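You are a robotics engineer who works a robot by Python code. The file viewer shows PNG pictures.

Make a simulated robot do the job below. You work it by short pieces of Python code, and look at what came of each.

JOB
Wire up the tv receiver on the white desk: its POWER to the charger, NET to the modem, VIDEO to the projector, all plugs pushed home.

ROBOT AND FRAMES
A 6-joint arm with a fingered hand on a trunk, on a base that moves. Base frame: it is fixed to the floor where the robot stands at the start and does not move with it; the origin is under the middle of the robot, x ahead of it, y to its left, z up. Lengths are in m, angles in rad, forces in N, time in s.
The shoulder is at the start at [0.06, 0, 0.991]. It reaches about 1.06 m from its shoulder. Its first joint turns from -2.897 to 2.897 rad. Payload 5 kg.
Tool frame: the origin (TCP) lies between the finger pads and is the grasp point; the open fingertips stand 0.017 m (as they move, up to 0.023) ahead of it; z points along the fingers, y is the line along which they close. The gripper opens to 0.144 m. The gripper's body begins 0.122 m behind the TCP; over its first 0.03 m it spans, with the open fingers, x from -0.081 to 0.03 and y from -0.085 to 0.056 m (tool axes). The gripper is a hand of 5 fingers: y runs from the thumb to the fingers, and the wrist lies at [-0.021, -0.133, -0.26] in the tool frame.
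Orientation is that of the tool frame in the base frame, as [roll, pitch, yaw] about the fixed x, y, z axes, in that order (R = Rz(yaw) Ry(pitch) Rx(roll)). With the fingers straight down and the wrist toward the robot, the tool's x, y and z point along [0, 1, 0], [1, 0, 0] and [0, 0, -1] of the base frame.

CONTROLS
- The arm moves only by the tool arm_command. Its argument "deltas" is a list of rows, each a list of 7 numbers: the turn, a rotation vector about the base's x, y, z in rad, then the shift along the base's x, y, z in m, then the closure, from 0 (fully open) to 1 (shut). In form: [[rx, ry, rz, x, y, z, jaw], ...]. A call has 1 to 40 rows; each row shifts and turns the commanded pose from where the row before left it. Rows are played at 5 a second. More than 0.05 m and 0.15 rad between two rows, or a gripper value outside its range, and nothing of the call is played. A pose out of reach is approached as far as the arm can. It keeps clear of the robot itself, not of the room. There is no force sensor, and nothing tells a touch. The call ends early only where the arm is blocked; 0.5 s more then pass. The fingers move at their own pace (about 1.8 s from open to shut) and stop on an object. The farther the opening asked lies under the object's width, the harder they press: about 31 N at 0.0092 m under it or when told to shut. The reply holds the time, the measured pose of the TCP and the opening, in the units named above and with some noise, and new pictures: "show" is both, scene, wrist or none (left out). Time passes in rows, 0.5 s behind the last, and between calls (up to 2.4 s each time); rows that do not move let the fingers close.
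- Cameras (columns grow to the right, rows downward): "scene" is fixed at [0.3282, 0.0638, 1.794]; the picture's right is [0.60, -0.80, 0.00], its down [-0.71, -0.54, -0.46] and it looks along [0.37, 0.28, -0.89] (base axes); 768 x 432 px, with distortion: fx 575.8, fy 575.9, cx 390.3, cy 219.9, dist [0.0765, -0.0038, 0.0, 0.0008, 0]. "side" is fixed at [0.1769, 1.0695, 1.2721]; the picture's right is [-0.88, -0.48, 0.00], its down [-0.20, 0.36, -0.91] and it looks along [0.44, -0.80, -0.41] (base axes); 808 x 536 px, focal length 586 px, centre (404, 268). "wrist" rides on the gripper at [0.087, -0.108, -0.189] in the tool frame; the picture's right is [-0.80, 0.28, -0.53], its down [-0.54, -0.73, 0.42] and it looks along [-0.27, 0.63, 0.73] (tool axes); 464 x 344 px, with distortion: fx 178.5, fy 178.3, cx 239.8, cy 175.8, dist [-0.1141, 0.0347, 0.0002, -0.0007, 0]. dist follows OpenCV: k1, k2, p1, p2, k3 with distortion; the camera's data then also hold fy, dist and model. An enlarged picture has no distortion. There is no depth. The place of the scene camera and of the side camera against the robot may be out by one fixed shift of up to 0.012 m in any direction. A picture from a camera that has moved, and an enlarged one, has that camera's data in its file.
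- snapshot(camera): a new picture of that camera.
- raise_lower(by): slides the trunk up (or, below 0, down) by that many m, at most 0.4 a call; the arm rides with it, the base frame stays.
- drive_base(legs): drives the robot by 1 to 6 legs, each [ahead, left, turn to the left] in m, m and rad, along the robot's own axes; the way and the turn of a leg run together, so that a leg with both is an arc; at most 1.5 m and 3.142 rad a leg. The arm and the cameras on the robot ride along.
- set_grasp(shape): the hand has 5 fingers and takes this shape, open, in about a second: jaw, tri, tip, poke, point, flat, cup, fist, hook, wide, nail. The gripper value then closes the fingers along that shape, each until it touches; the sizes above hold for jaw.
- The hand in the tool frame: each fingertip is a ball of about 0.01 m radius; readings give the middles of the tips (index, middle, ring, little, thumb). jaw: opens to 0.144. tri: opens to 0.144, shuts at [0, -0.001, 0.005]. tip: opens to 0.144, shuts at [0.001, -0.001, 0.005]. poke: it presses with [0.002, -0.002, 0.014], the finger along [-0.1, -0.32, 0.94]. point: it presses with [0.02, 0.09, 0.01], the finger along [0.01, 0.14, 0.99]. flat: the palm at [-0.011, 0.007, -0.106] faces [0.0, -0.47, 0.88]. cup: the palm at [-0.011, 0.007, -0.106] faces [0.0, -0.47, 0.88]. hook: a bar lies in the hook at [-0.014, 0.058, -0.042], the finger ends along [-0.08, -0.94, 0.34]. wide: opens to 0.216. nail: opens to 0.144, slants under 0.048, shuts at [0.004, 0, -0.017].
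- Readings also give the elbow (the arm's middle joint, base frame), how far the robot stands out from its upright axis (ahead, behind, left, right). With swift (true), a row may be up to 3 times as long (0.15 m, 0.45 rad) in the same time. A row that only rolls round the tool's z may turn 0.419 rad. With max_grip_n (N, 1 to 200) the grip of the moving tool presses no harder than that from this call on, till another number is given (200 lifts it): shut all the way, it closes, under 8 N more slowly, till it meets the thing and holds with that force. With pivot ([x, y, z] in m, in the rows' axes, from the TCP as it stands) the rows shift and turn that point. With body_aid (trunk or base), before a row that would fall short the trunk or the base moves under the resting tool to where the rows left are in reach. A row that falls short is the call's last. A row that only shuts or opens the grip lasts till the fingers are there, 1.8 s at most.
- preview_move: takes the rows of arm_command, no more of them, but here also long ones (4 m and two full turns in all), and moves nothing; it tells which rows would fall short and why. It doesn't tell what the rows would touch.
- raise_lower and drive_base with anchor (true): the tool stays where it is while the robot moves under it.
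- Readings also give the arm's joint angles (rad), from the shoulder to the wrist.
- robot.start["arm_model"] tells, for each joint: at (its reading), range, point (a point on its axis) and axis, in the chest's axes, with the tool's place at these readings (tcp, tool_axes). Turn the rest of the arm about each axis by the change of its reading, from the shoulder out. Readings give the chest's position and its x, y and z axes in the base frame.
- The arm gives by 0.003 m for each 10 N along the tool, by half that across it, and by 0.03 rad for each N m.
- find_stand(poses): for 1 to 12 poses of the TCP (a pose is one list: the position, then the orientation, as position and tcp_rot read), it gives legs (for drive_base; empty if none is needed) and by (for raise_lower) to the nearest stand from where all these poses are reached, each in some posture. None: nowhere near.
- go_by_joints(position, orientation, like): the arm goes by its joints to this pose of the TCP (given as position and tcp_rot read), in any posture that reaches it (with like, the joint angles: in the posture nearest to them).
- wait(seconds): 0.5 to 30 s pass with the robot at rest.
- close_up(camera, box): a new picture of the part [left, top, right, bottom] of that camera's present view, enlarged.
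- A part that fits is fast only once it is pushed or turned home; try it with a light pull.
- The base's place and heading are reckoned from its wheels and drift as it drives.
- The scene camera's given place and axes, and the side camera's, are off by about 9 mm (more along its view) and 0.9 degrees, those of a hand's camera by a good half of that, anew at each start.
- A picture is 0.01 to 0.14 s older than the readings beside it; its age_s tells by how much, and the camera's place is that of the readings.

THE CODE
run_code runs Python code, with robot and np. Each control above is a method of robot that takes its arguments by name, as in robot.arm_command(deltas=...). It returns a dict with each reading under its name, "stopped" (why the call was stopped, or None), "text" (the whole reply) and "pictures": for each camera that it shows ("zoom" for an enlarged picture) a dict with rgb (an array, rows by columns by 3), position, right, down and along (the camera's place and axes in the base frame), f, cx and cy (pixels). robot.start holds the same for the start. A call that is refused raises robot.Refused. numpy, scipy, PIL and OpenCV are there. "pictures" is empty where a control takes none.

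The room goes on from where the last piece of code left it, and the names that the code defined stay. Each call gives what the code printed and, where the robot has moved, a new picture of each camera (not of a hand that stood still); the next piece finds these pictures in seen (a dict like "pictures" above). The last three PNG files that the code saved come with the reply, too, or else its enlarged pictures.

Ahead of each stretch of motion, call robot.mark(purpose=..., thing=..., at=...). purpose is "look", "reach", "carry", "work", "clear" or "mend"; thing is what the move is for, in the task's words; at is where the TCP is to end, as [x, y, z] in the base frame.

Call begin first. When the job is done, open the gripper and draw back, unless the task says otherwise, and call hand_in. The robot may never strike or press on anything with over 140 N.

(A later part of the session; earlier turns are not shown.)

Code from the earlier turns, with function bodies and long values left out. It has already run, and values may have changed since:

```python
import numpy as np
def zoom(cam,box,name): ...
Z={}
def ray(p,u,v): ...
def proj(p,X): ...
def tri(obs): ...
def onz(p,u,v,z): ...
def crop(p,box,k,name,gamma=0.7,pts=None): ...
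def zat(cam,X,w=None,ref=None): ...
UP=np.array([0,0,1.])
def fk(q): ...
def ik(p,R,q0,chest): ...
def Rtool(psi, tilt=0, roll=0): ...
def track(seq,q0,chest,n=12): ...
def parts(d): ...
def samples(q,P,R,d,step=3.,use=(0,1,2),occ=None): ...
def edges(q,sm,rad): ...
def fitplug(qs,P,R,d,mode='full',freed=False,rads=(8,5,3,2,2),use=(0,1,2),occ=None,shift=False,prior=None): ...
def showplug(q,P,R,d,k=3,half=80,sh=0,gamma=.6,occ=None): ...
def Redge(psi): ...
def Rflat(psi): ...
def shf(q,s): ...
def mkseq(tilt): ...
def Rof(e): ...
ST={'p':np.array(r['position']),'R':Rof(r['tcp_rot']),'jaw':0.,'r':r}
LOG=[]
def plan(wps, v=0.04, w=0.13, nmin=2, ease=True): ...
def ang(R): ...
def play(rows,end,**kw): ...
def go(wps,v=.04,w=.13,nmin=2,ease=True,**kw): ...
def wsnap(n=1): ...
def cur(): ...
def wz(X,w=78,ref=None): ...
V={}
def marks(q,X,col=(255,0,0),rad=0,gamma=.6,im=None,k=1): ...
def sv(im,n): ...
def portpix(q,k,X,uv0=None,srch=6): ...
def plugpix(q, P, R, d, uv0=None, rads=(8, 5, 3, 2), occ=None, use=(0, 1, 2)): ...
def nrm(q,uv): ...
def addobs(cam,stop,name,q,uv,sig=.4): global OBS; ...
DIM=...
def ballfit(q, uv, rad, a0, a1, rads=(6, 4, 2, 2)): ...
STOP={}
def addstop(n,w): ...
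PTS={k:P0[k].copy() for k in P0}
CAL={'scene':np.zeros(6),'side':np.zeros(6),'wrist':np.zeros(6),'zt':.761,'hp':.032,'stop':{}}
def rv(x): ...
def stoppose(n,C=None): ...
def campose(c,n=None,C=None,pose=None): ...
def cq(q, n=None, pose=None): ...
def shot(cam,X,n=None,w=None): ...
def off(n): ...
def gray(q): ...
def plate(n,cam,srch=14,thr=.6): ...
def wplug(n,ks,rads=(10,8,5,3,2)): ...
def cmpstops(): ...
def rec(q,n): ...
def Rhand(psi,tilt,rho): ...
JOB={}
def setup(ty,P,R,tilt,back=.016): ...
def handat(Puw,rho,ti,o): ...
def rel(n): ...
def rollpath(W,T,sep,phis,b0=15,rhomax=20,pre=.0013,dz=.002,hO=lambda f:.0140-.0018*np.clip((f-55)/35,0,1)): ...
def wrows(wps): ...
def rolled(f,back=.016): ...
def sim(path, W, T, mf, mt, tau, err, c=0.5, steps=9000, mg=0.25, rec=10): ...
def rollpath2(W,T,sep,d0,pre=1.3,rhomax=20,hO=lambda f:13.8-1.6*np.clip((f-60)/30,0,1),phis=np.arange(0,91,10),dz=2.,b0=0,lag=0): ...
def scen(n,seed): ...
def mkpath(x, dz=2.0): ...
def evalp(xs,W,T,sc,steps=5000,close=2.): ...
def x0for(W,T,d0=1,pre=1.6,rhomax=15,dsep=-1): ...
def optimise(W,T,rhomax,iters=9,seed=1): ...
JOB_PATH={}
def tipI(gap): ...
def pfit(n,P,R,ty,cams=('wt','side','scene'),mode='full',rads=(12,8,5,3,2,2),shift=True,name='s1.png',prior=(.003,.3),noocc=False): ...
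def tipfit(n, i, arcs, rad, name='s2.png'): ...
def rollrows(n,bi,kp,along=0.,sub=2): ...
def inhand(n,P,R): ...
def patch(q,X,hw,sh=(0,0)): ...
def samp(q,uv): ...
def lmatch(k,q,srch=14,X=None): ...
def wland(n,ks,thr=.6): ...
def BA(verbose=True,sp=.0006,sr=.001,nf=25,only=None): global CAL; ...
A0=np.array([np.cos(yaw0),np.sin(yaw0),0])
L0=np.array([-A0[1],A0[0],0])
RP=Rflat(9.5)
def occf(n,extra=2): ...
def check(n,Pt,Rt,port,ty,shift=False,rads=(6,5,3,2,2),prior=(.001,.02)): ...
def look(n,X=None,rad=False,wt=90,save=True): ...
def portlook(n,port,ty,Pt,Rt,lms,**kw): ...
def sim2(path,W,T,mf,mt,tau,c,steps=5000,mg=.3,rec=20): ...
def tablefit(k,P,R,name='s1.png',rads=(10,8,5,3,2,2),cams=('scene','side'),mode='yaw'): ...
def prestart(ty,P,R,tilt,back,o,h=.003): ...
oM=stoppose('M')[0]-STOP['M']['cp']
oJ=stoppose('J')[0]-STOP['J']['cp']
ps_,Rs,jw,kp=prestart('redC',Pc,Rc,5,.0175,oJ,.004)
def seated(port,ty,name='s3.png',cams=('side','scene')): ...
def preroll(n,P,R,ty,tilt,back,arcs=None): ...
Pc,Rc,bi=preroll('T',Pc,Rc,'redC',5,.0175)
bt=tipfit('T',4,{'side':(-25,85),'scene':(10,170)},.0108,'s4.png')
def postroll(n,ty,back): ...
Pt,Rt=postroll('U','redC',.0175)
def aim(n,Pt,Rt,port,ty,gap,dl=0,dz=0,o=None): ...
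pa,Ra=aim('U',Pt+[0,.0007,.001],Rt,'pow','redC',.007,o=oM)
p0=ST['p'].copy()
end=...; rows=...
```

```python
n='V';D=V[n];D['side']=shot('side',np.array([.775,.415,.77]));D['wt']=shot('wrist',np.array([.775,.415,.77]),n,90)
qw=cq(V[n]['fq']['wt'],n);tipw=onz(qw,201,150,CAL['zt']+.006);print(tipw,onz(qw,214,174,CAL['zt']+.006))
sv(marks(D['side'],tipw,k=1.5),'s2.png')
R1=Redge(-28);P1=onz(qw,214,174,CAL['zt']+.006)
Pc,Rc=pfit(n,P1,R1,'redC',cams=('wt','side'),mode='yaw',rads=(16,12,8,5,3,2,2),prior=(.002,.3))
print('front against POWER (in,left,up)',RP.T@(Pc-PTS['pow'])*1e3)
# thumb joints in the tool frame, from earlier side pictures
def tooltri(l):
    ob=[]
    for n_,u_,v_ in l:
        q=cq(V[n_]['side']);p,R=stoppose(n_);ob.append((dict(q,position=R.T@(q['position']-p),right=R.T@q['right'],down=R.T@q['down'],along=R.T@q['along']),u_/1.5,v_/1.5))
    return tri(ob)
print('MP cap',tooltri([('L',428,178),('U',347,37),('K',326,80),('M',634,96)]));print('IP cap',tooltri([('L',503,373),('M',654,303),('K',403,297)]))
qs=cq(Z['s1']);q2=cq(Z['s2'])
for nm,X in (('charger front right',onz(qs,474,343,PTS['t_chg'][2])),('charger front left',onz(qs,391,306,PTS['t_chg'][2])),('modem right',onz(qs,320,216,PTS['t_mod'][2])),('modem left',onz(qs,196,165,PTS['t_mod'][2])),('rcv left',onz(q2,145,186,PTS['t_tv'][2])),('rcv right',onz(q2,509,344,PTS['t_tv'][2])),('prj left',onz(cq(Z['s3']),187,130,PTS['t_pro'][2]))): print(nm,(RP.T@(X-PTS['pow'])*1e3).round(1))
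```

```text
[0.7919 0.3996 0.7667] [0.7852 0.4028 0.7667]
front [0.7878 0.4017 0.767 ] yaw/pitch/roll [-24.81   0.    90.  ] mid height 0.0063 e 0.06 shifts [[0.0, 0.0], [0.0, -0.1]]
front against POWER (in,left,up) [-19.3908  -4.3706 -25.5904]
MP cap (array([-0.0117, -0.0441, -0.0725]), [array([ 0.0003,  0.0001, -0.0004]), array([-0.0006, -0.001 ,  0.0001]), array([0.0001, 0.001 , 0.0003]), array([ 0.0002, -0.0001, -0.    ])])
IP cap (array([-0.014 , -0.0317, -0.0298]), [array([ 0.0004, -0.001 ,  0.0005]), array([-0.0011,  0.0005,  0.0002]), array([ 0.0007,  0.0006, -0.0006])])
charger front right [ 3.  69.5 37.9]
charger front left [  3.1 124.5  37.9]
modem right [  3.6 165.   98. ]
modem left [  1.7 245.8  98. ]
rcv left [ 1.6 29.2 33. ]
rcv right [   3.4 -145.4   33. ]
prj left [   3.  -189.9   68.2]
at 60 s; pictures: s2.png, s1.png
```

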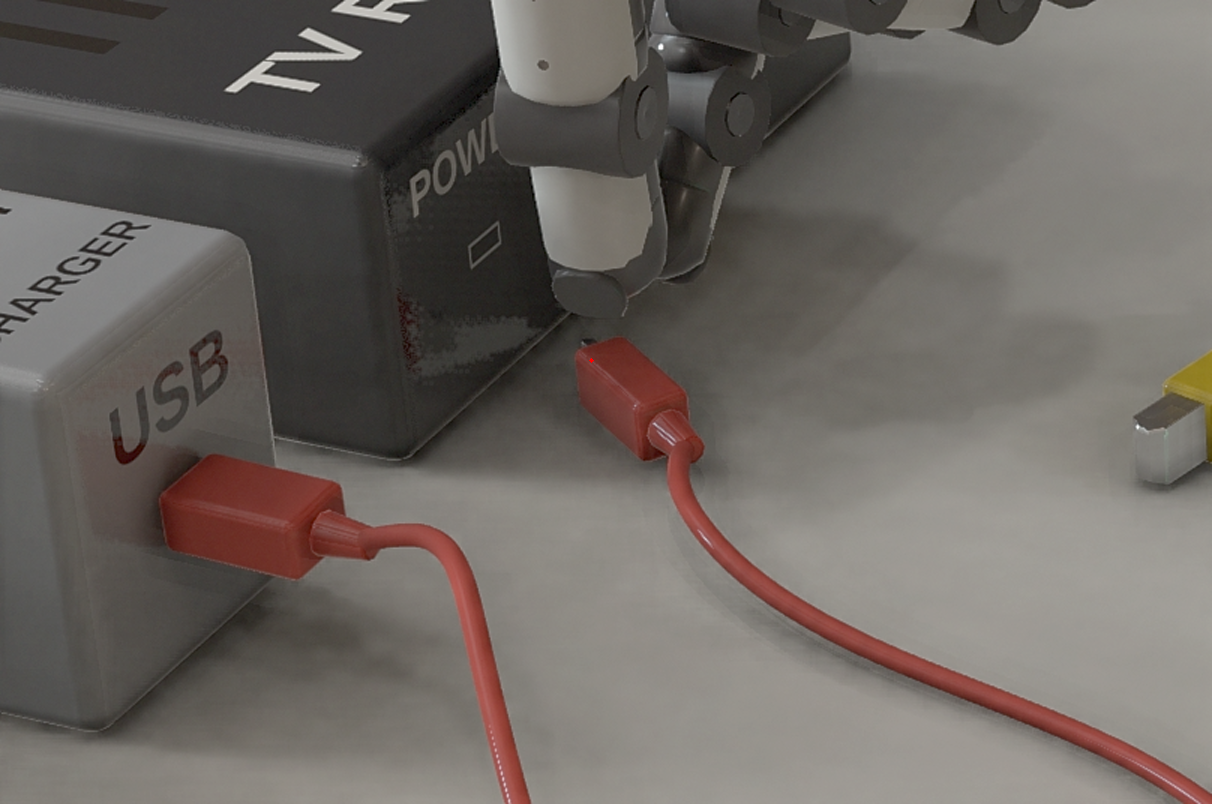

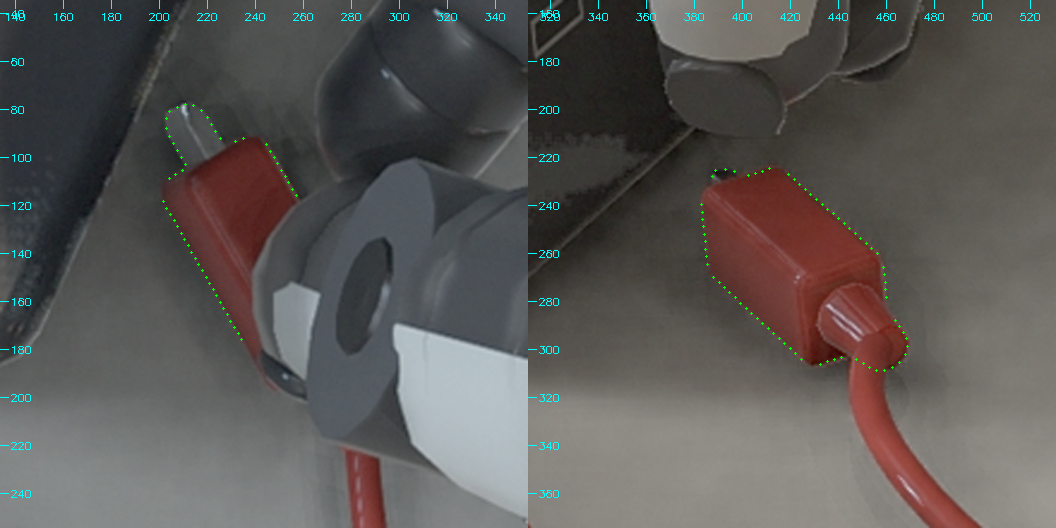

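```python
BOX={'rcv':([0,-148,-32],[125,32,34]),'chg':([0,67,-32],[62,127,39.5]),'mod':([0,162,-32],[110,249,100]),'prj':([0,-375,-32],[150,-187,70]),'lens':([-15,-360,-25],[0,-295,45]),'usbplug':([-40,89,-7],[0,105,7])}
def handballs(gap=.009):
    e=(gap-.009)/2;L=[]
    def cap(nm,a,b,r0,r1,n=5):
        for s in np.linspace(0,1,n):L.append((nm,np.array(a)*(1-s)+np.array(b)*s,r0*(1-s)+r1*s))
    cap('thumb',[.001,-.015-e,.004],[0,-.031-e,-.029],.0115,.0125);cap('thumbIP',[-.006,-.0317-e,-.03],[.006,-.0317-e,-.03],.012,.012,2);cap('thumb2',[0,-.031-e,-.03],[.003,-.044,-.0725],.013,.016);cap('thumb3',[.003,-.044,-.0725],[.005,-.06,-.135],.018,.026)
    cap('index',[.002,.0137+e,.006],[.004,.031+e,-.014],.010,.0125);cap('index2',[.004,.031+e,-.014],[.007,.046,-.04],.0125,.0135);cap('index3',[.007,.046,-.04],[.012,.03,-.1],.0135,.016)
    cap('palm',[.01,.02,-.11],[.005,-.07,-.17],.024,.028)
    cap('curl',[-.015,.028,-.04],[-.065,.018,-.05],.014,.013);cap('curl2',[-.015,.003,-.045],[-.06,0,-.06],.012,.012)
    L.append(('camera',np.array([.087,-.108,-.195]),.025));L.append(('wrist',np.array([-.021,-.133,-.26]),.06))
    return L
def clear(p,R,gap=.009,boxes=None):
    best=[]
    for nm,c,r_ in handballs(gap):
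        x=RP.T@(p+R@c-PTS['pow'])*1e3
        for k,(lo,hi) in (boxes or BOX).items(): best.append((round(np.linalg.norm(x-np.clip(x,lo,hi))-r_*1e3,1),nm,k))
    best.sort();out=[];seen=set()
    for b in best:
        if b[1:] not in seen:seen.add(b[1:]);out.append(b)
    return out[:3]
for tilt,back in ((5,.0175),(8,.0185),(12,.0185)):
    setup('redC',Pc,Rc,tilt,back);ti=np.array([.002,.0137,.0055]);print('tilt',tilt)
    for k in (0,1,3,6):
        p,R=handat(kp[k,:2]*1e-3+[0,.003*(k<6)],kp[k,4],ti,0);print(k,clear(p,R))
p,R=stoppose('R');print('check at USB home',clear(p,R,.009,{k:v for k,v in BOX.items() if k!='usbplug'}))
```

```text
tilt 5
0 [(np.float64(-3.7), 'thumb2', 'chg'), (np.float64(-0.4), 'thumb3', 'chg'), (np.float64(1.3), 'thumbIP', 'rcv')]
1 [(np.float64(-5.5), 'thumb2', 'chg'), (np.float64(-3.8), 'thumb3', 'chg'), (np.float64(1.3), 'thumbIP', 'rcv')]
3 [(np.float64(0.8), 'thumbIP', 'rcv'), (np.float64(1.8), 'thumb3', 'chg'), (np.float64(3.8), 'thumb2', 'chg')]
6 [(np.float64(8.9), 'thumb2', 'rcv'), (np.float64(9.8), 'thumbIP', 'rcv'), (np.float64(11.2), 'thumb3', 'rcv')]
tilt 8
0 [(np.float64(-3.4), 'thumb2', 'chg'), (np.float64(-0.3), 'thumb3', 'chg'), (np.float64(4.0), 'thumbIP', 'rcv')]
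1 [(np.float64(-5.1), 'thumb2', 'chg'), (np.float64(-3.5), 'thumb3', 'chg'), (np.float64(4.0), 'thumbIP', 'rcv')]
3 [(np.float64(2.0), 'thumb3', 'chg'), (np.float64(3.5), 'thumbIP', 'rcv'), (np.float64(4.0), 'thumb2', 'chg')]
6 [(np.float64(12.2), 'thumbIP', 'rcv'), (np.float64(12.4), 'thumb2', 'rcv'), (np.float64(14.5), 'thumb3', 'rcv')]
tilt 12
0 [(np.float64(-1.6), 'thumb2', 'chg'), (np.float64(0.9), 'thumb3', 'chg'), (np.float64(6.3), 'thumbIP', 'rcv')]
1 [(np.float64(-2.8), 'thumb2', 'chg'), (np.float64(-2.0), 'thumb3', 'chg'), (np.float64(6.3), 'thumbIP', 'rcv')]
3 [(np.float64(3.3), 'thumb3', 'chg'), (np.float64(5.3), 'thumb2', 'chg'), (np.float64(6.0), 'thumbIP', 'rcv')]
6 [(np.float64(14.3), 'thumbIP', 'rcv'), (np.float64(15.7), 'thumb2', 'rcv'), (np.float64(18.1), 'thumb3', 'rcv')]
check at USB home [(np.float64(-1.3), 'thumbIP', 'chg'), (np.float64(-0.5), 'thumb', 'chg'), (np.float64(2.9), 'thumb2', 'chg')]
at 60 s; pictures: none, as the robot has not moved
```

```python
def handat(Puw,rho,ti,o,tilt=None,dyaw=0):
    R=rv(UP*np.radians(dyaw))@Rhand(JOB['psi'],JOB['tilt'] if tilt is None else tilt,rho);return JOB['piv']+JOB['u']*Puw[0]+UP*Puw[1]-R@ti-o,R
setup('redC',Pc,Rc,5,.018)
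for t0_,dy in ((18,0),(22,0),(12,6),(16,5),(8,10),(12,10)):
    out=[]
    for k,f in ((0,1),(1,1),(2,.85),(3,.6),(4,.35),(5,.15),(6,0)):
        p,R=handat(kp[k,:2]*1e-3+[0,.003*(k<6)],kp[k,4]+(1.5 if k<3 else 0),ti,0,5+(t0_-5)*f,dy*f);c=clear(p,R)[0];out.append((float(c[0]),c[1]+'/'+c[2]))
    low=min((p+R@c)[2]-r_-CAL['zt'] for p,R in [handat(kp[1,:2]*1e-3,kp[1,4],ti,0,t0_,dy)] for nm,c,r_ in handballs() if nm.startswith('curl'))
    print(t0_,dy,out,'curled fingers over desk %.3f'%low)
```

```text
18 0 [(1.4, 'thumb2/chg'), (-0.2, 'thumb3/chg'), (1.0, 'thumb3/chg'), (3.5, 'thumb3/chg'), (6.3, 'thumbIP/rcv'), (7.0, 'thumbIP/rcv'), (9.3, 'thumb2/rcv')] curled fingers over desk 0.035
22 0 [(4.5, 'thumb3/chg'), (3.1, 'thumb3/chg'), (3.8, 'thumb3/chg'), (4.8, 'thumb3/chg'), (7.0, 'thumbIP/rcv'), (7.3, 'thumbIP/rcv'), (9.3, 'thumb2/rcv')] curled fingers over desk 0.030
12 6 [(2.6, 'thumb2/chg'), (1.2, 'thumb3/chg'), (2.1, 'thumb3/chg'), (4.2, 'thumb3/chg'), (6.7, 'thumbIP/rcv'), (7.1, 'thumbIP/rcv'), (9.3, 'thumb2/rcv')] curled fingers over desk 0.043
16 5 [(5.3, 'thumb2/chg'), (3.7, 'thumb3/chg'), (4.1, 'thumb3/chg'), (5.2, 'thumb3/chg'), (7.2, 'thumbIP/rcv'), (7.3, 'thumbIP/rcv'), (9.3, 'thumb2/rcv')] curled fingers over desk 0.038
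8 10 [(3.1, 'thumb2/chg'), (1.7, 'thumb3/chg'), (2.4, 'thumb3/chg'), (4.6, 'thumb3/chg'), (7.0, 'thumbIP/rcv'), (7.2, 'thumbIP/rcv'), (9.3, 'thumb2/rcv')] curled fingers over desk 0.046
12 10 [(7.1, 'thumb2/chg'), (5.5, 'thumb3/chg'), (5.6, 'thumb3/chg'), (6.1, 'thumb3/chg'), (7.8, 'thumbIP/rcv'), (7.6, 'thumbIP/rcv'), (9.3, 'thumb2/rcv')] curled fingers over desk 0.043
at 60 s; pictures: none, as the robot has not moved
```

```python
import inspect, time
r=robot.snapshot(camera='scene');from PIL import Image
Image.fromarray(r['pictures']['scene']['rgb']).resize((1536,864),Image.LANCZOS).save('s1.png')
r=robot.snapshot(camera='side');Image.fromarray(r['pictures']['side']['rgb']).resize((1616,1072),Image.LANCZOS).save('s2.png')
r=robot.snapshot(camera='wrist');Image.fromarray(r['pictures']['wrist']['rgb']).resize((1392,1032),Image.LANCZOS).save('s3.png')
```

```text
at 60 s; pictures: s1.png, s2.png, s3.png
```

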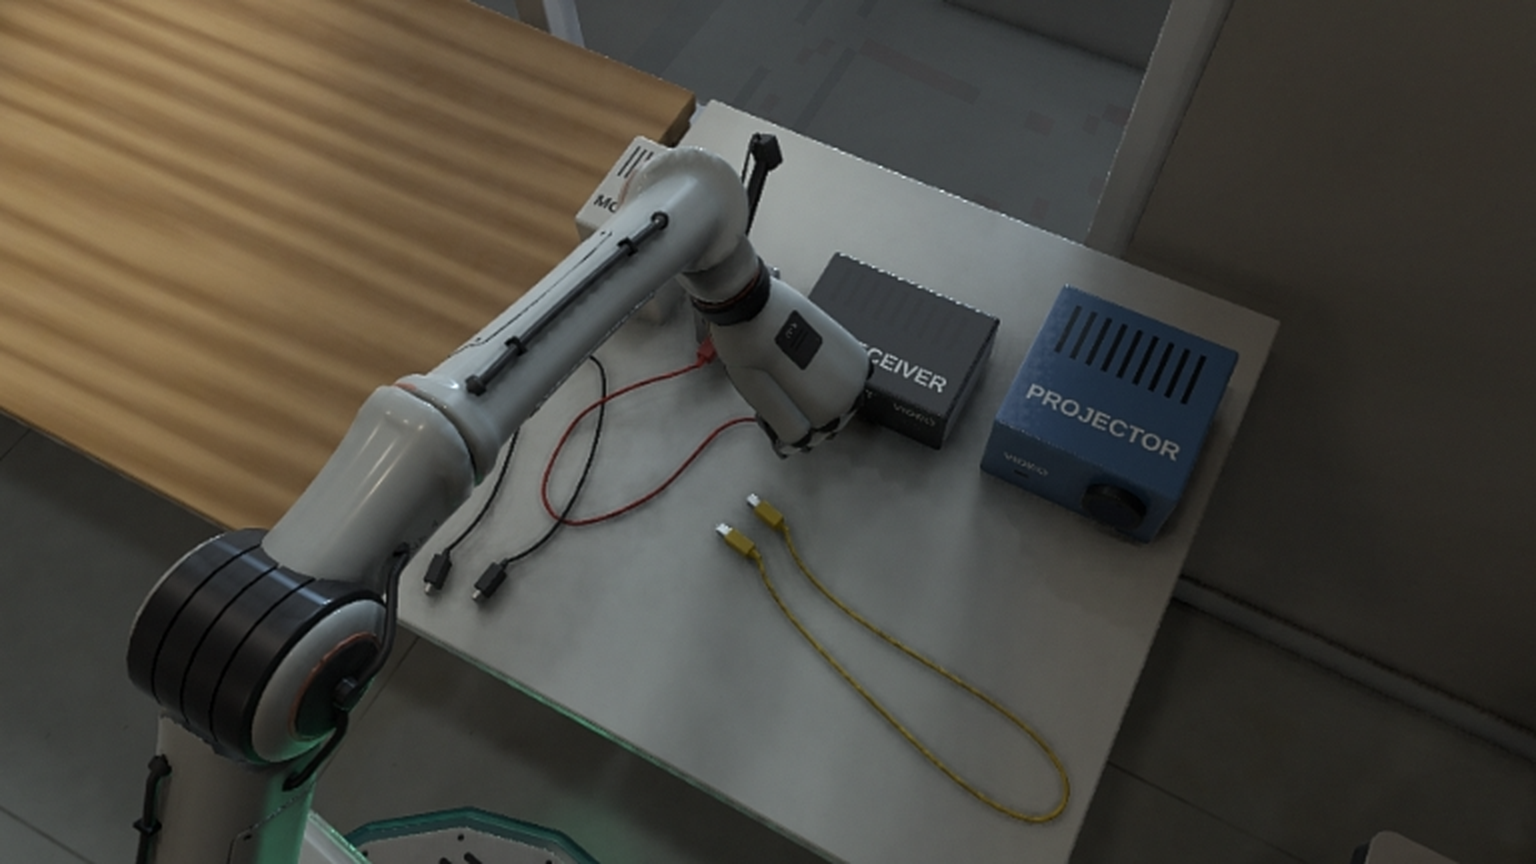

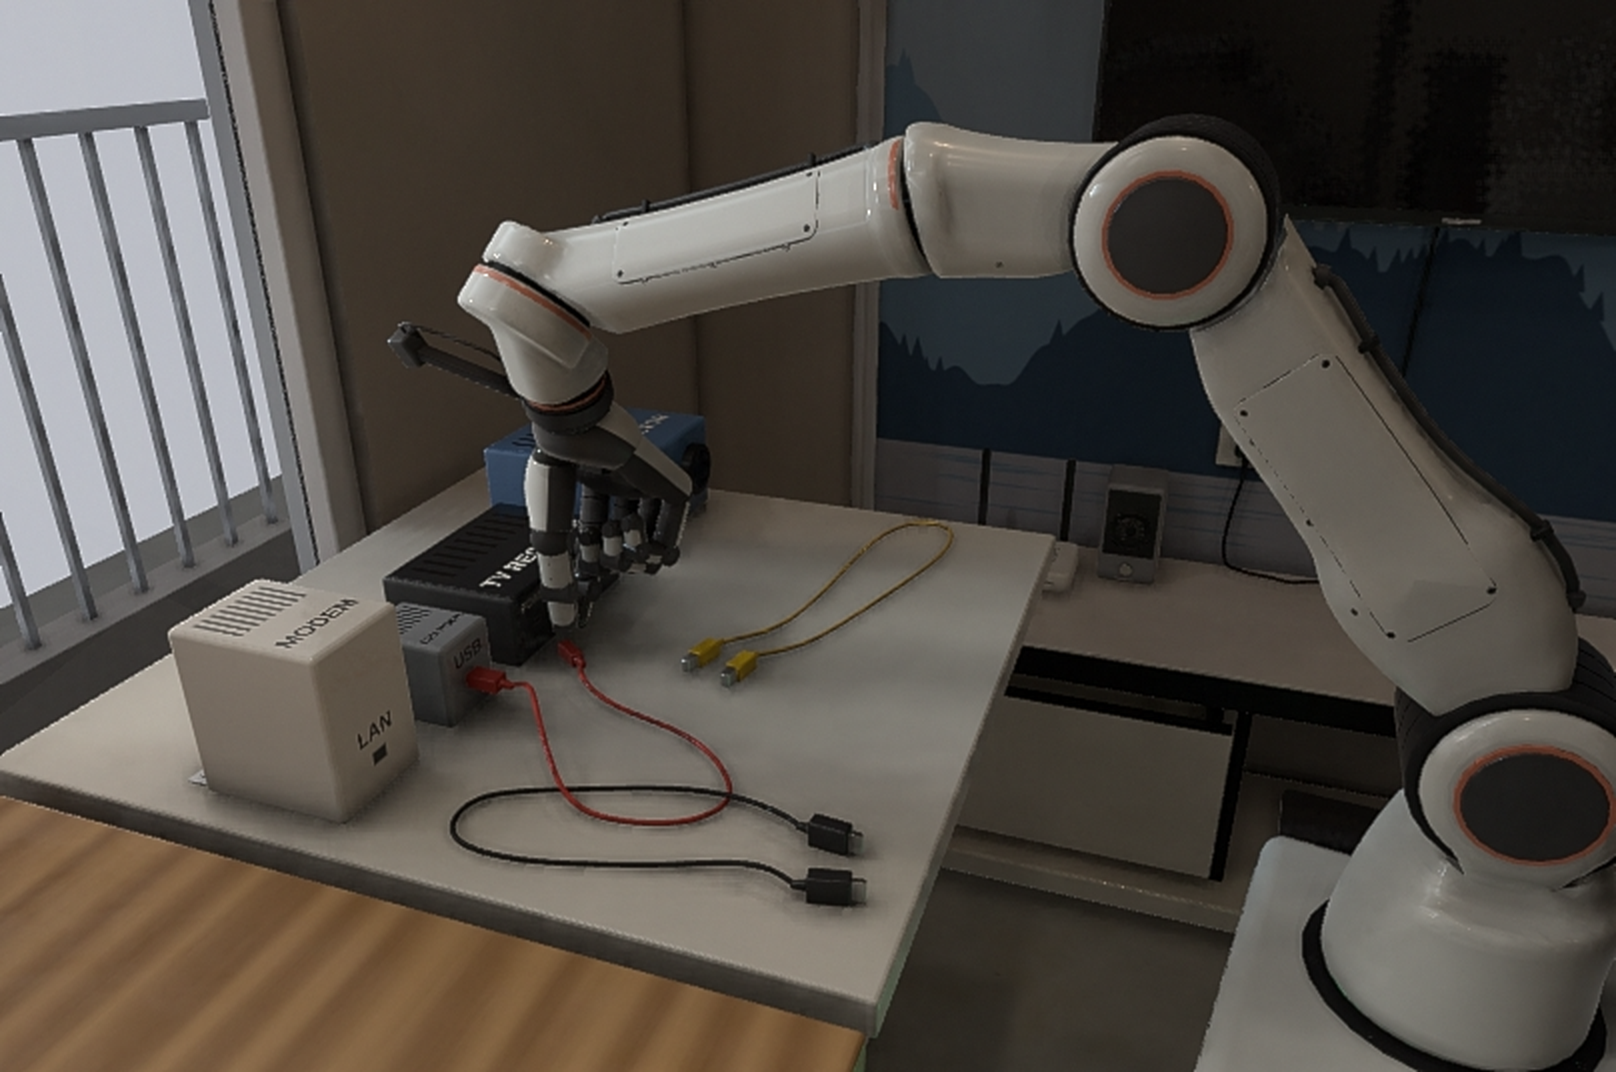

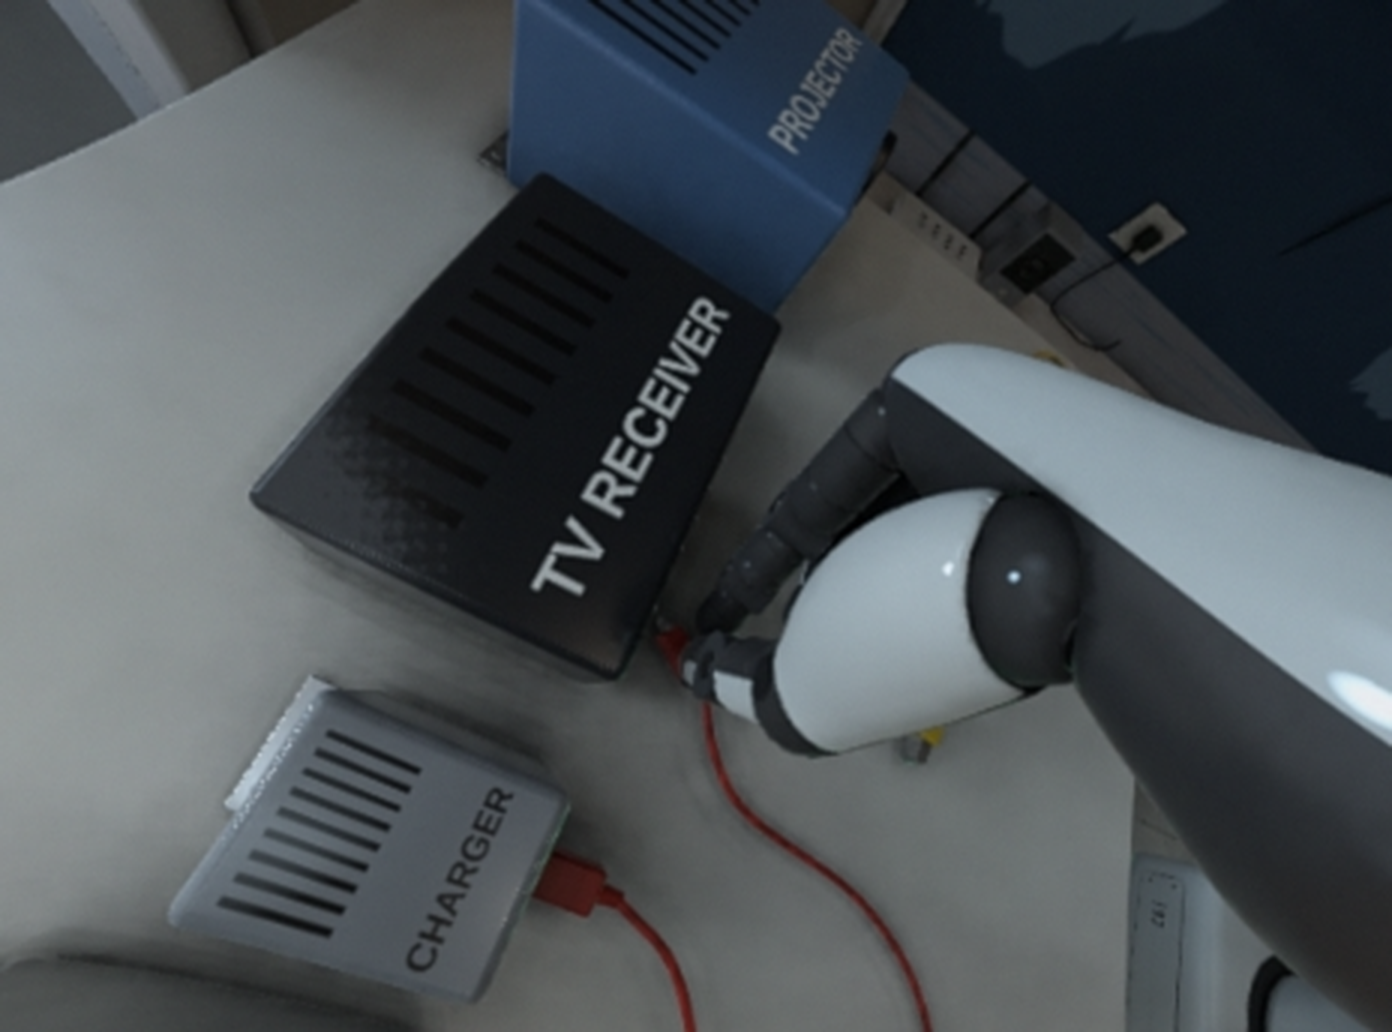

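```python
print(list(STOP.keys()))
for r in LOG[-14:]:
    print(r['clock'],r['position'],r['tcp_rot'],r['opening'],r['fingertips'][0],r['fingertips'][4])
ks=list(V.keys())[-4:];print(ks)
sv(np.hstack([crop(cq(V[k]['side'],k),[254,120,554,420],1.6,None,.6) for k in ks]),'s1.png')
sv(np.hstack([crop(cq(V[k]['wt'],k),[60,20,404,324],1.4,None,.6) for k in ks]),'s2.png')
```

```text
['A', 'B', 'C', 'D', 'E', 'F', 'G2', 'H', 'I', 'J', 'K', 'L', 'M', 'N', 'O', 'P', 'Q', 'R', 'S', 'T', 'U', 'V']
34.5 [0.5577, 0.3151, 0.7765] [3.135, -0.157, -1.367] 0.0105 [0.0023, 0.014, 0.0064] [-0.004, -0.0154, 0.0033]
38.4 [0.674, 0.4636, 0.8153] [3.139, -0.158, -0.265] 0.0104 [0.0009, 0.0131, 0.0064] [0.0012, -0.0162, 0.0045]
40.8 [0.7576, 0.4982, 0.8043] [-3.054, -0.179, 0.188] 0.0104 [0.0009, 0.0131, 0.0064] [0.0012, -0.0162, 0.0045]
42.0 [0.7646, 0.4998, 0.8042] [-3.045, -0.174, 0.162] 0.0103 [0.0009, 0.0131, 0.0064] [-0.0003, -0.0169, 0.0045]
43.4 [0.7712, 0.4987, 0.8037] [-3.045, -0.166, 0.158] 0.0103 [0.0018, 0.0138, 0.0059] [-0.0046, -0.0166, 0.003]
44.4 [0.7716, 0.5014, 0.8039] [-3.04, -0.173, 0.002] 0.0099 [0.0018, 0.0138, 0.0059] [-0.0046, -0.0166, 0.003]
45.5 [0.7728, 0.5032, 0.8041] [-3.044, -0.166, -0.02] 0.009 [0.0018, 0.0138, 0.0059] [-0.0035, -0.0153, 0.0023]
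46.4 [0.7746, 0.502, 0.8042] [-3.044, -0.166, -0.02] 0.0089 [0.0018, 0.0138, 0.0059] [-0.0024, -0.0151, 0.0036]
47.4 [0.7751, 0.4997, 0.8057] [-3.039, -0.18, 0.072] 0.0076 [0.0019, 0.0103, 0.0051] [0.0063, -0.0087, 0.0012]
48.4 [0.7676, 0.5022, 0.8194] [-3.045, -0.173, 0.083] 0.0215 [0.0018, 0.0191, 0.0047] [0.0045, -0.0177, 0.0029]
52.3 [0.5297, 0.316, 0.7895] [2.961, -0.086, -1.503] 0.0077 [0.0022, 0.0137, 0.0063] [0.0001, -0.0148, 0.0051]
55.1 [0.5075, 0.3136, 0.7768] [3.132, -0.089, -1.52] 0.0118 [0.0017, 0.0143, 0.0056] [-0.0002, -0.0158, 0.0039]
55.8 [0.5074, 0.3137, 0.7772] [3.132, -0.088, -1.52] 0.0112 [0.0026, 0.0138, 0.0052] [-0.0002, -0.0158, 0.0039]
60.3 [0.7744, 0.4014, 0.8035] [-2.902, -0.077, 0.113] 0.003 [0.0021, 0.01, 0.006] [0.0008, -0.0117, 0.0042]
['S', 'T', 'U', 'V']
at 60 s; pictures: s1.png, s2.png
```

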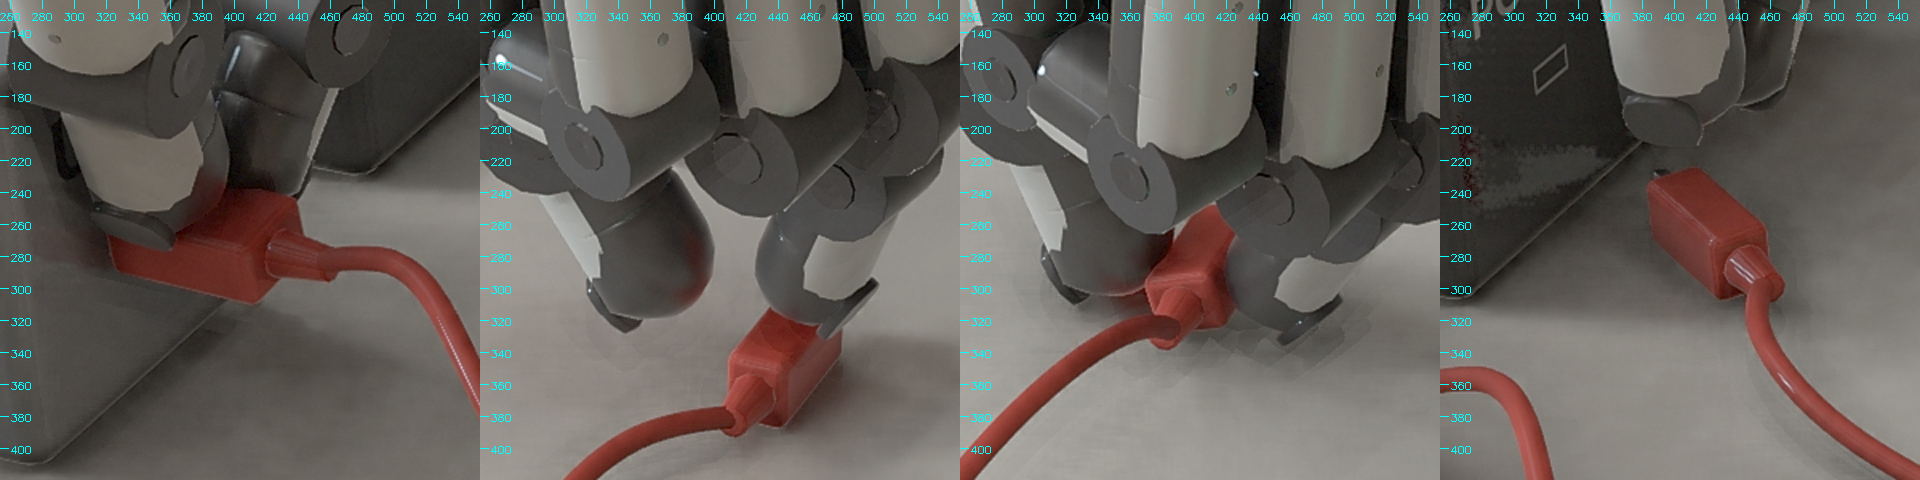

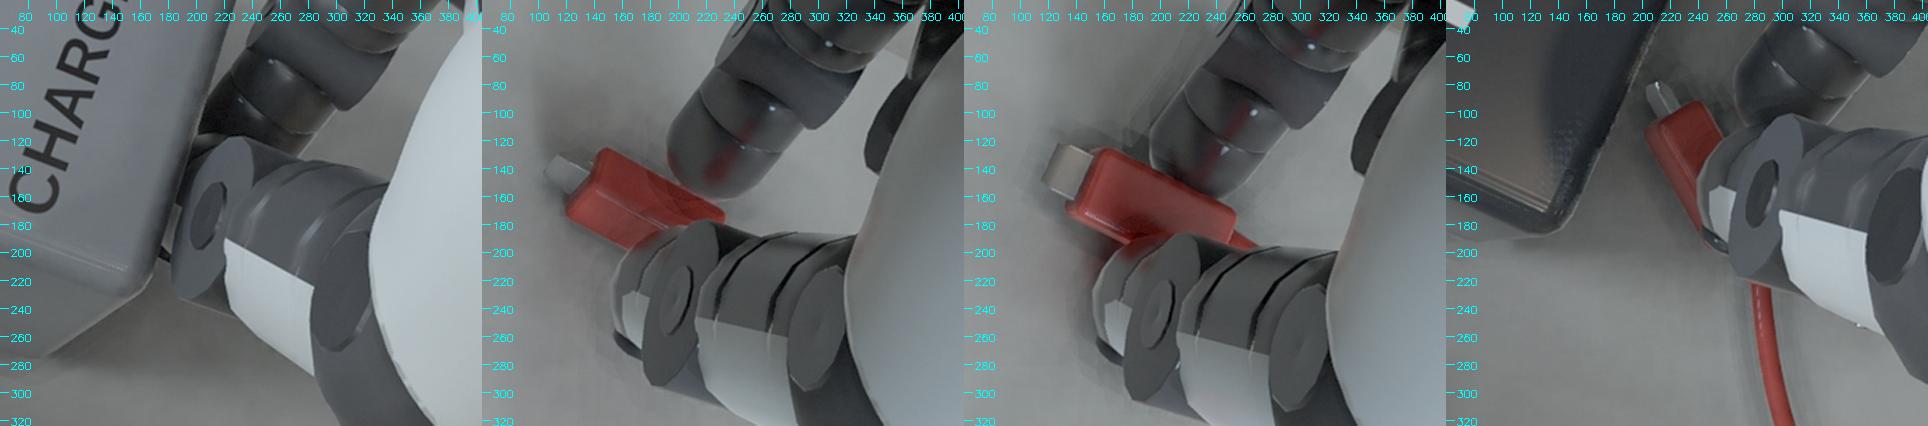

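```python
def sim3(path,W,T,mf,mt,tau,c,cr,dur,steps=5000,mg=.3,rec=20):
    f4=np.float32;n=len(mf);path=path.astype(f4);mf=mf.astype(f4);mt=mt.astype(f4);c=c.astype(f4);W=f4(W)+0*c;T=f4(T)+0*c
    Xu=-T/2;Xw=W/2;ph=0*c;hx=T/2-c;hy=W/2-c;cx=np.array([1,1,-1,-1],f4)[:,None]*hx;cy=np.array([1,-1,1,-1],f4)[:,None]*hy
    Bu=path[0,:,[0,2]].copy();Bw=path[0,:,[1,3]].copy();rad=np.array([[9.4],[10.9]],f4);hm=np.array([[11.],[12.3]],f4);kn=f4(15);kb=f4(9);kf=np.array([[16.],[4.5]],f4)
    st=np.zeros((4,n),f4);sb=np.zeros((2,n),f4);g=f4(1/(15*4.2));gr=g/((W*W+T*T)/4);dXu=dXw=dph=0*c;dBu=dBw=0*sb;rho=np.radians(path[0,:,4]);out=[];K=len(path)-1
    kt=(tau*mg/(np.pi/2)).astype(f4);low=0*c;PT=np.ascontiguousarray(path.transpose(0,2,1));dt=dur/steps;eb=(1-kb*cr*dt).astype(f4);et=(1-kn*cr*.3*dt).astype(f4)
    for it in range(steps+100):
        s=min(it/steps,1)*K;i=min(int(s),K-1);cp=PT[i]*f4(1-(s-i))+PT[i+1]*f4(s-i);r2=cp[4]*f4(np.pi/180);drot=r2-rho;rho=r2
        co,si=np.cos(ph),np.sin(ph);rx=co*cx-si*cy;ry=si*cx+co*cy-c;N=kn*np.maximum(0,-(Xw+ry));m=mt*N
        st=np.minimum(np.maximum(st*et-kn*(dXu-dph*ry),-m),m);M=(rx*N-ry*st).sum(0)-ph*kt
        du=Bu-Xu;dw=Bw-Xw;lx=co*du+si*dw;ly=co*dw-si*du;ex=lx-np.minimum(np.maximum(lx,-hx),hx);ey=ly-np.minimum(np.maximum(ly,-hy),hy);L=np.sqrt(ex*ex+ey*ey)+f4(1e-6)
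        nx=(co*ex-si*ey)/L;ny=(si*ex+co*ey)/L;Nb=kb*np.maximum(0,rad+c-L);px=du-nx*rad;py=dw-ny*rad
        vt=-ny*(dBu-dXu+dph*py)+nx*(dBw-dXw-dph*px)-drot*rad;m=mf*Nb;sb=np.minimum(np.maximum(sb*eb+kb*vt,-m),m);fx=-nx*Nb-ny*sb;fy=nx*sb-ny*Nb
        M+=(px*fy-py*fx).sum(0);eu=cp[0:3:2]-Bu;ew=cp[1:4:2]-Bw
        eu=eu-(kf*eu).sum(0)/f4(20.5+6.7);ew=ew-(kf*ew).sum(0)/f4(20.5+3.3)
        dXu=(st.sum(0)+fx.sum(0))*g;dXw=(N.sum(0)-f4(mg)+fy.sum(0))*g;dph=M*gr;dBu=(kf*eu-fx)*g*f4(1.5);dBw=(kf*ew-fy+kn*np.maximum(0,hm-Bw))*g*f4(1.5)
        Xu=Xu+dXu;Xw=Xw+dXw;ph=ph+dph;Bu=Bu+dBu;Bw=Bw+dBw
        if s>1.2: low=low+np.maximum(0,1.5-Nb[0])/steps
        if it%(steps//rec)==0 or it==steps+99:out.append(np.stack([-np.degrees(ph),Xu,Xw,Nb[0],Nb[1],lx[0],lx[1],ly[0],ly[1],N.sum(0),Bw[0],Bw[1]],1))
    return np.array(out),low
def ev3(kps,W,T,sc,cr,dtk=.4,steps=6000,rec=20):
    n=len(sc['mf']);Ps=[]
    for kp in kps:
        p=np.repeat(kp[:,None],n,1);p[...,[0,2]]+=sc['du'][:,None];p[...,[1,3]]+=sc['dw'][:,None];p[...,2]-=sc['ds'];Ps.append(p)
    tl=lambda k:np.tile(sc[k],len(kps))
    o,low=sim3(np.concatenate(Ps,1),W,T,tl('mf'),tl('mt'),tl('tau'),tl('c'),np.tile(cr+0*sc['mf'],len(kps)),dtk*(len(kps[0])-1),steps,rec=rec)
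    return o.reshape(len(o),len(kps),n,-1),low.reshape(len(kps),n)
kp=mkpath(JOB_PATH['redC']);print(kp.round(1))
sc=scen(64,3)
def ext(kp,close=1.5,n=4,dn=0,rho=None):
    e=kp[-1].copy();e[0]-=close;e[2]+=close;e[[1,3]]-=dn
    if rho is not None: e[3]-=np.radians(rho-e[4])*(e[0]-e[2]);e[4]=rho
    return np.vstack([kp]+[e]*n)
t0=time.time()
for cr in (0,.1,.2,.4):
    o,low=ev3([ext(kp),ext(kp,dn=1.5,rho=4)],12.1,11.,sc,cr,rec=10)
    print(cr);print(np.percentile(o[6:,0,:,0],[10,50],axis=1).round(0));print(np.median(o[-1],1).round(1), np.percentile(o[-1,1,:,0],[10,50]).round())
print(time.time()-t0)
```

```text
[[ -1.   19.4 -29.1  16.3  10.3]
 [ -1.   15.9 -29.1  12.8  10.3]
 [  4.3  16.3 -23.8  13.2  10.3]
 [  8.4  15.6 -19.7  12.8   9.7]
 [ 12.1  13.4 -16.2  12.5   5.7]
 [ 15.1  12.1 -13.1  11.7   4.8]
 [ 20.4   9.8  -7.8  11.4   0.8]]
0
[[88. 87. 87. 87. 87. 87.]
 [90. 89. 89. 89. 89. 89.]]
[[ 88.9   5.5   5.2   8.3  11.5  -7.4 -11.   14.2 -13.5  10.2  13.   15.9]
 [ 89.4   5.6   5.    9.2  13.1  -7.7 -10.1  14.  -14.   14.8  12.9  14.9]] [88. 89.]
0.1
[[88. 87. 87. 87. 87. 87.]
 [89. 88. 88. 88. 88. 88.]]
[[ 88.3   5.4   5.2   8.6  11.4  -7.2 -11.   14.2 -13.5   9.6  12.8  15.8]
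 [ 88.9   5.5   5.   10.1  13.3  -7.3  -9.6  14.  -14.1  13.6  12.6  14.5]] [88. 89.]
0.2
[[87. 86. 86. 86. 87. 87.]
 [88. 88. 88. 88. 88. 88.]]
[[ 88.    5.4   5.2   9.   11.8  -6.8 -10.8  14.2 -13.6   9.   12.5  15.6]
 [ 88.6   5.5   5.1  10.9  13.9  -6.7  -9.1  14.  -14.4  12.3  12.1  14. ]] [87. 89.]
0.4
[[83. 83. 82. 82. 82. 82.]
 [87. 87. 87. 88. 88. 88.]]
[[ 87.9   5.4   5.2   9.2  12.1  -6.5 -10.6  14.2 -13.7   8.5  12.4  15.3]
 [ 88.8   5.6   5.2  11.9  14.2  -6.   -8.1  14.  -14.8  10.   11.5  13. ]] [87. 89.]
8.661188125610352
at 60 s; pictures: none, as the robot has not moved
```

```python
def scen2(n,seed):
    sc=scen(n,seed);g=np.random.default_rng(seed);sc['mf']=.6+.6*g.permutation(n)/n;sc['mt']=np.minimum(sc['mt'],sc['mf']);sc['cr']=.1+.6*g.permutation(n)/n;sc['c']=.1+1.4*g.permutation(n)/n;return sc
sc=scen2(128,3)
var=[dict(close=1.5),dict(close=1.5,dn=1.5,rho=4),dict(close=0,dn=2,rho=4),dict(close=1,dn=3,rho=4),dict(close=1,dn=3,rho=7),dict(close=1,dn=1.5,rho=8)]
o,low=ev3([ext(kp,**v) for v in var],12.1,11.,sc,sc['cr'],rec=10)
for i,v in enumerate(var):
    print(v,'roll end',np.percentile(o[6,i,:,0],[5,15,30,50]).round(),'final',np.percentile(o[-1,i,:,0],[5,15,30,50]).round(),np.median(o[-1,i],0).round(1))
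bad=np.argsort(o[6,0,:,0])[:24]
for b in bad: print({k:round(float(v[b]),2) for k,v in sc.items()},o[6,0,b].round(0)[[0,1,3,4,5,6,10,11]],o[-1,1,b,0].round())
```

```text
{'close': 1.5} roll end [81. 84. 85. 87.] final [80. 83. 87. 88.] [ 88.1   5.4   5.2   9.1  12.   -6.5 -10.8  14.2 -13.5   8.5  12.3  15.3]
{'close': 1.5, 'dn': 1.5, 'rho': 4} roll end [81. 84. 85. 87.] final [87. 87. 88. 89.] [ 89.    5.5   5.2  11.5  14.1  -6.   -8.4  14.  -14.7  10.4  11.5  13.2]
{'close': 0, 'dn': 2, 'rho': 4} roll end [81. 84. 85. 87.] final [88. 89. 89. 90.] [ 90.1   5.8   5.3   6.3   8.8  -5.7  -6.8  14.7 -15.7   6.3  10.9  12.2]
{'close': 1, 'dn': 3, 'rho': 4} roll end [81. 84. 85. 87.] final [87. 88. 89. 89.] [ 89.4   5.6   5.2  10.3  12.8  -5.5  -7.2  14.2 -15.2   8.4  10.8  12.2]
{'close': 1, 'dn': 3, 'rho': 7} roll end [81. 84. 85. 87.] final [88. 89. 89. 90.] [ 89.9   5.7   5.2  10.8  12.6  -5.9  -6.6  14.2 -15.4   7.5  11.   11.9]
{'close': 1, 'dn': 1.5, 'rho': 8} roll end [81. 84. 85. 87.] final [88. 89. 90. 90.] [ 90.4   5.7   5.2  10.5  12.2  -6.9  -6.6  14.  -15.4   7.7  12.   12. ]
{'mf': 0.67, 'mt': 0.67, 'tau': 20.4, 'c': 0.59, 'du': -1.08, 'dw': 0.73, 'ds': 0.34, 'cr': 0.29} [ 78.   5.   1.   7.  -4. -13.  13.  16.] 81.0
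{'mf': 0.66, 'mt': 0.38, 'tau': 21.23, 'c': 1.42, 'du': 0.92, 'dw': 0.33, 'ds': -1.2, 'cr': 0.61} [ 79.   7.   2.   9.  -4. -13.  12.  16.] 85.0
{'mf': 1.0, 'mt': 0.6, 'tau': 16.55, 'c': 0.45, 'du': -1.29, 'dw': 0.39, 'ds': 0.76, 'cr': 0.67} [ 80.   4.   2.   7.  -4. -12.  12.  15.] 86.0
{'mf': 0.63, 'mt': 0.45, 'tau': 13.0, 'c': 0.67, 'du': -0.64, 'dw': 0.38, 'ds': -0.61, 'cr': 0.14} [ 81.   5.   1.   9.  -4. -13.  13.  16.] 84.0
{'mf': 0.74, 'mt': 0.74, 'tau': 12.55, 'c': 0.8, 'du': -1.17, 'dw': 0.17, 'ds': -0.84, 'cr': 0.57} [ 81.   5.   3.   9.  -4. -12.  12.  16.] 87.0
{'mf': 0.73, 'mt': 0.73, 'tau': 15.96, 'c': 0.15, 'du': -0.86, 'dw': 0.61, 'ds': -0.07, 'cr': 0.18} [ 81.   5.   2.   8.  -5. -13.  13.  16.] 83.0
{'mf': 0.7, 'mt': 0.58, 'tau': 14.54, 'c': 1.43, 'du': -1.06, 'dw': 0.68, 'ds': -0.19, 'cr': 0.68} [ 81.   4.   1.   7.  -4. -12.  12.  16.] 88.0
{'mf': 0.69, 'mt': 0.64, 'tau': 13.19, 'c': 0.7, 'du': -0.9, 'dw': 0.43, 'ds': 0.32, 'cr': 0.66} [ 81.   5.   2.   7.  -4. -12.  12.  15.] 88.0
{'mf': 0.72, 'mt': 0.72, 'tau': 17.44, 'c': 1.04, 'du': -0.81, 'dw': -0.01, 'ds': 0.67, 'cr': 0.35} [ 82.   5.   1.   7.  -4. -11.  12.  15.] 87.0
{'mf': 0.62, 'mt': 0.62, 'tau': 9.36, 'c': 1.02, 'du': -0.48, 'dw': -0.14, 'ds': 0.23, 'cr': 0.13} [ 82.   5.   1.   8.  -4. -12.  12.  15.] 86.0
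{'mf': 0.65, 'mt': 0.35, 'tau': 21.08, 'c': 0.53, 'du': -0.66, 'dw': 0.26, 'ds': -1.11, 'cr': 0.31} [ 82.   5.   2.  10.  -5. -13.  13.  16.] 87.0
{'mf': 1.12, 'mt': 0.73, 'tau': 19.27, 'c': 0.46, 'du': -0.63, 'dw': 0.24, 'ds': 0.09, 'cr': 0.55} [ 82.   5.   2.   8.  -4. -12.  12.  16.] 88.0
{'mf': 1.12, 'mt': 0.72, 'tau': 9.61, 'c': 0.38, 'du': -0.73, 'dw': -0.69, 'ds': -0.52, 'cr': 0.64} [ 82.   5.   3.  10.  -4. -12.  12.  15.] 89.0
{'mf': 0.92, 'mt': 0.44, 'tau': 16.41, 'c': 0.83, 'du': -0.25, 'dw': 0.44, 'ds': -1.12, 'cr': 0.69} [ 83.   5.   2.  10.  -5. -12.  12.  16.] 88.0
{'mf': 0.75, 'mt': 0.52, 'tau': 17.91, 'c': 0.68, 'du': -0.81, 'dw': 0.15, 'ds': -0.73, 'cr': 0.37} [ 83.   5.   3.   9.  -5. -12.  13.  16.] 87.0
{'mf': 0.66, 'mt': 0.66, 'tau': 20.66, 'c': 0.77, 'du': -0.14, 'dw': 0.08, 'ds': -0.05, 'cr': 0.12} [ 83.   5.   1.   8.  -5. -12.  12.  16.] 87.0
{'mf': 0.96, 'mt': 0.84, 'tau': 8.5, 'c': 1.23, 'du': -1.28, 'dw': 0.24, 'ds': -1.23, 'cr': 0.42} [ 83.   5.   3.   9.  -6. -12.  13.  16.] 87.0
{'mf': 1.04, 'mt': 0.48, 'tau': 13.46, 'c': 0.3, 'du': -0.95, 'dw': -0.23, 'ds': -0.91, 'cr': 0.36} [ 83.   5.   4.   9.  -5. -12.  13.  16.] 87.0
{'mf': 0.8, 'mt': 0.8, 'tau': 15.32, 'c': 0.55, 'du': -0.98, 'dw': -0.26, 'ds': -0.78, 'cr': 0.38} [ 83.   5.   4.   9.  -5. -12.  12.  16.] 87.0
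{'mf': 0.79, 'mt': 0.53, 'tau': 15.74, 'c': 0.93, 'du': -0.46, 'dw': -0.09, 'ds': -0.38, 'cr': 0.6} [ 84.   5.   2.   9.  -5. -11.  12.  15.] 89.0
{'mf': 1.07, 'mt': 0.53, 'tau': 19.5, 'c': 0.84, 'du': -0.71, 'dw': -0.47, 'ds': 0.43, 'cr': 0.56} [ 84.   5.   2.   8.  -4. -11.  12.  15.] 88.0
{'mf': 0.75, 'mt': 0.75, 'tau': 16.11, 'c': 0.36, 'du': -0.52, 'dw': 0.15, 'ds': 0.36, 'cr': 0.3} [ 84.   5.   2.   7.  -5. -12.  12.  16.] 87.0
{'mf': 0.75, 'mt': 0.75, 'tau': 11.91, 'c': 0.75, 'du': -0.73, 'dw': -0.52, 'ds': -0.26, 'cr': 0.52} [ 84.   5.   3.   9.  -5. -11.  12.  15.] 88.0
{'mf': 0.91, 'mt': 0.8, 'tau': 20.24, 'c': 0.25, 'du': -1.13, 'dw': -0.13, 'ds': -1.06, 'cr': 0.28} [ 84.   5.   4.   9.  -6. -12.  13.  16.] 87.0
at 60 s; pictures: none, as the robot has not moved
```

```python
setup('redC',Pc,Rc,5,.0165)
kp=mkpath(JOB_PATH['redC']);gap=(JOB_PATH['redC'][0]-20)*1e-3;ti=np.array([.0016,gap/2+.0089,.006])
oV=stoppose('V')[0]-STOP['V']['cp'];print('oV',oV*1e3,'oM',oM*1e3,'oJ',oJ*1e3)
fr=np.array([1,1,.85,.6,.35,.15,0])
for k,f in zip(kp,fr):
    p,R=handat(k[:2]*1e-3,k[4],ti,0,5+11*f,6*f);print(k.round(1),clear(p,R,gap))
p0,R0=handat([kp[1,0]*1e-3-.0005,JOB['W']+.0093+.003],kp[1,4],ti,oV,16,6)
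print(p0,ST['p'])
rows,end=plan([(p0,R0,1-gap/.144)],v=.02,w=.13)
pp=ST['p'].copy();RR=ST['R'].copy()
for a in rows:
    pp=pp+a[3:6];RR=rv(a[:3])@RR;print(pp.round(4),clear(pp+oV,RR,gap)[:2], ((pp+RR@ti)[2]-CAL['zt']).round(4),((pp+RR@np.array([0,-.015,.005]))[2]-CAL['zt']).round(4))
print(robot.preview_move(deltas=rows.tolist())['text'])
```

```text
oV [ 0.279  -2.2269  0.8803] oM [-0.3502 -1.5219  0.2287] oJ [-0.6781 -1.4157  0.6989]
[ -1.   19.4 -29.1  16.3  10.3] [(np.float64(5.8), 'thumb2', 'chg'), (np.float64(5.9), 'thumb3', 'chg'), (np.float64(11.2), 'thumbIP', 'rcv')]
[ -1.   15.9 -29.1  12.8  10.3] [(np.float64(4.3), 'thumb3', 'chg'), (np.float64(5.7), 'thumb2', 'chg'), (np.float64(11.2), 'thumbIP', 'rcv')]
[  4.3  16.3 -23.8  13.2  10.3] [(np.float64(4.6), 'thumb3', 'chg'), (np.float64(6.6), 'thumb2', 'chg'), (np.float64(9.1), 'thumbIP', 'rcv')]
[  8.4  15.6 -19.7  12.8   9.7] [(np.float64(3.9), 'thumb3', 'chg'), (np.float64(5.9), 'thumb2', 'chg'), (np.float64(6.8), 'thumbIP', 'rcv')]
[ 12.1  13.4 -16.2  12.5   5.7] [(np.float64(6.5), 'thumbIP', 'rcv'), (np.float64(8.7), 'thumb2', 'rcv'), (np.float64(9.6), 'thumb3', 'chg')]
[ 15.1  12.1 -13.1  11.7   4.8] [(np.float64(6.3), 'thumb2', 'rcv'), (np.float64(6.5), 'thumbIP', 'rcv'), (np.float64(10.4), 'thumb3', 'rcv')]
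[20.4  9.8 -7.8 11.4  0.8] [(np.float64(8.5), 'thumb2', 'rcv'), (np.float64(9.3), 'thumbIP', 'rcv'), (np.float64(11.0), 'thumb3', 'rcv')]
[0.7723 0.4212 0.7871] [0.7739 0.4036 0.8029]
[0.7739 0.4041 0.8024] [(np.float64(18.6), 'index2', 'rcv'), (np.float64(19.0), 'index3', 'rcv')] 0.0331 0.0402
[0.7737 0.4056 0.801 ] [(np.float64(17.7), 'thumbIP', 'rcv'), (np.float64(18.6), 'thumb', 'rcv')] 0.0322 0.0382
[0.7735 0.4081 0.7988] [(np.float64(15.1), 'thumbIP', 'rcv'), (np.float64(17.4), 'thumb', 'rcv')] 0.0308 0.0351
[0.7732 0.411  0.7963] [(np.float64(12.5), 'thumbIP', 'rcv'), (np.float64(16.1), 'thumb', 'rcv')] 0.0291 0.0314
[0.773  0.4138 0.7937] [(np.float64(11.1), 'thumbIP', 'rcv'), (np.float64(14.8), 'thumb', 'rcv')] 0.0276 0.0279
[0.7727 0.4167 0.7912] [(np.float64(10.7), 'thumbIP', 'rcv'), (np.float64(13.5), 'thumb', 'rcv')] 0.026 0.0244
[0.7725 0.4192 0.789 ] [(np.float64(10.8), 'thumb2', 'chg'), (np.float64(10.8), 'thumbIP', 'rcv')] 0.0246 0.0214
[0.7723 0.4207 0.7876] [(np.float64(7.9), 'thumb2', 'chg'), (np.float64(10.0), 'thumb3', 'chg')] 0.0238 0.0197
[0.7723 0.4212 0.7871] [(np.float64(6.8), 'thumb2', 'chg'), (np.float64(8.6), 'thumb3', 'chg')] 0.0235 0.019
every row is in reach
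fingertips at the last pose, as now bent (base frame): [[0.772, 0.409, 0.785], [0.748, 0.445, 0.847], [0.726, 0.458, 0.851], [0.709, 0.466, 0.856], [0.776, 0.428, 0.782]]
at 60 s; pictures: scene, wrist, side
```

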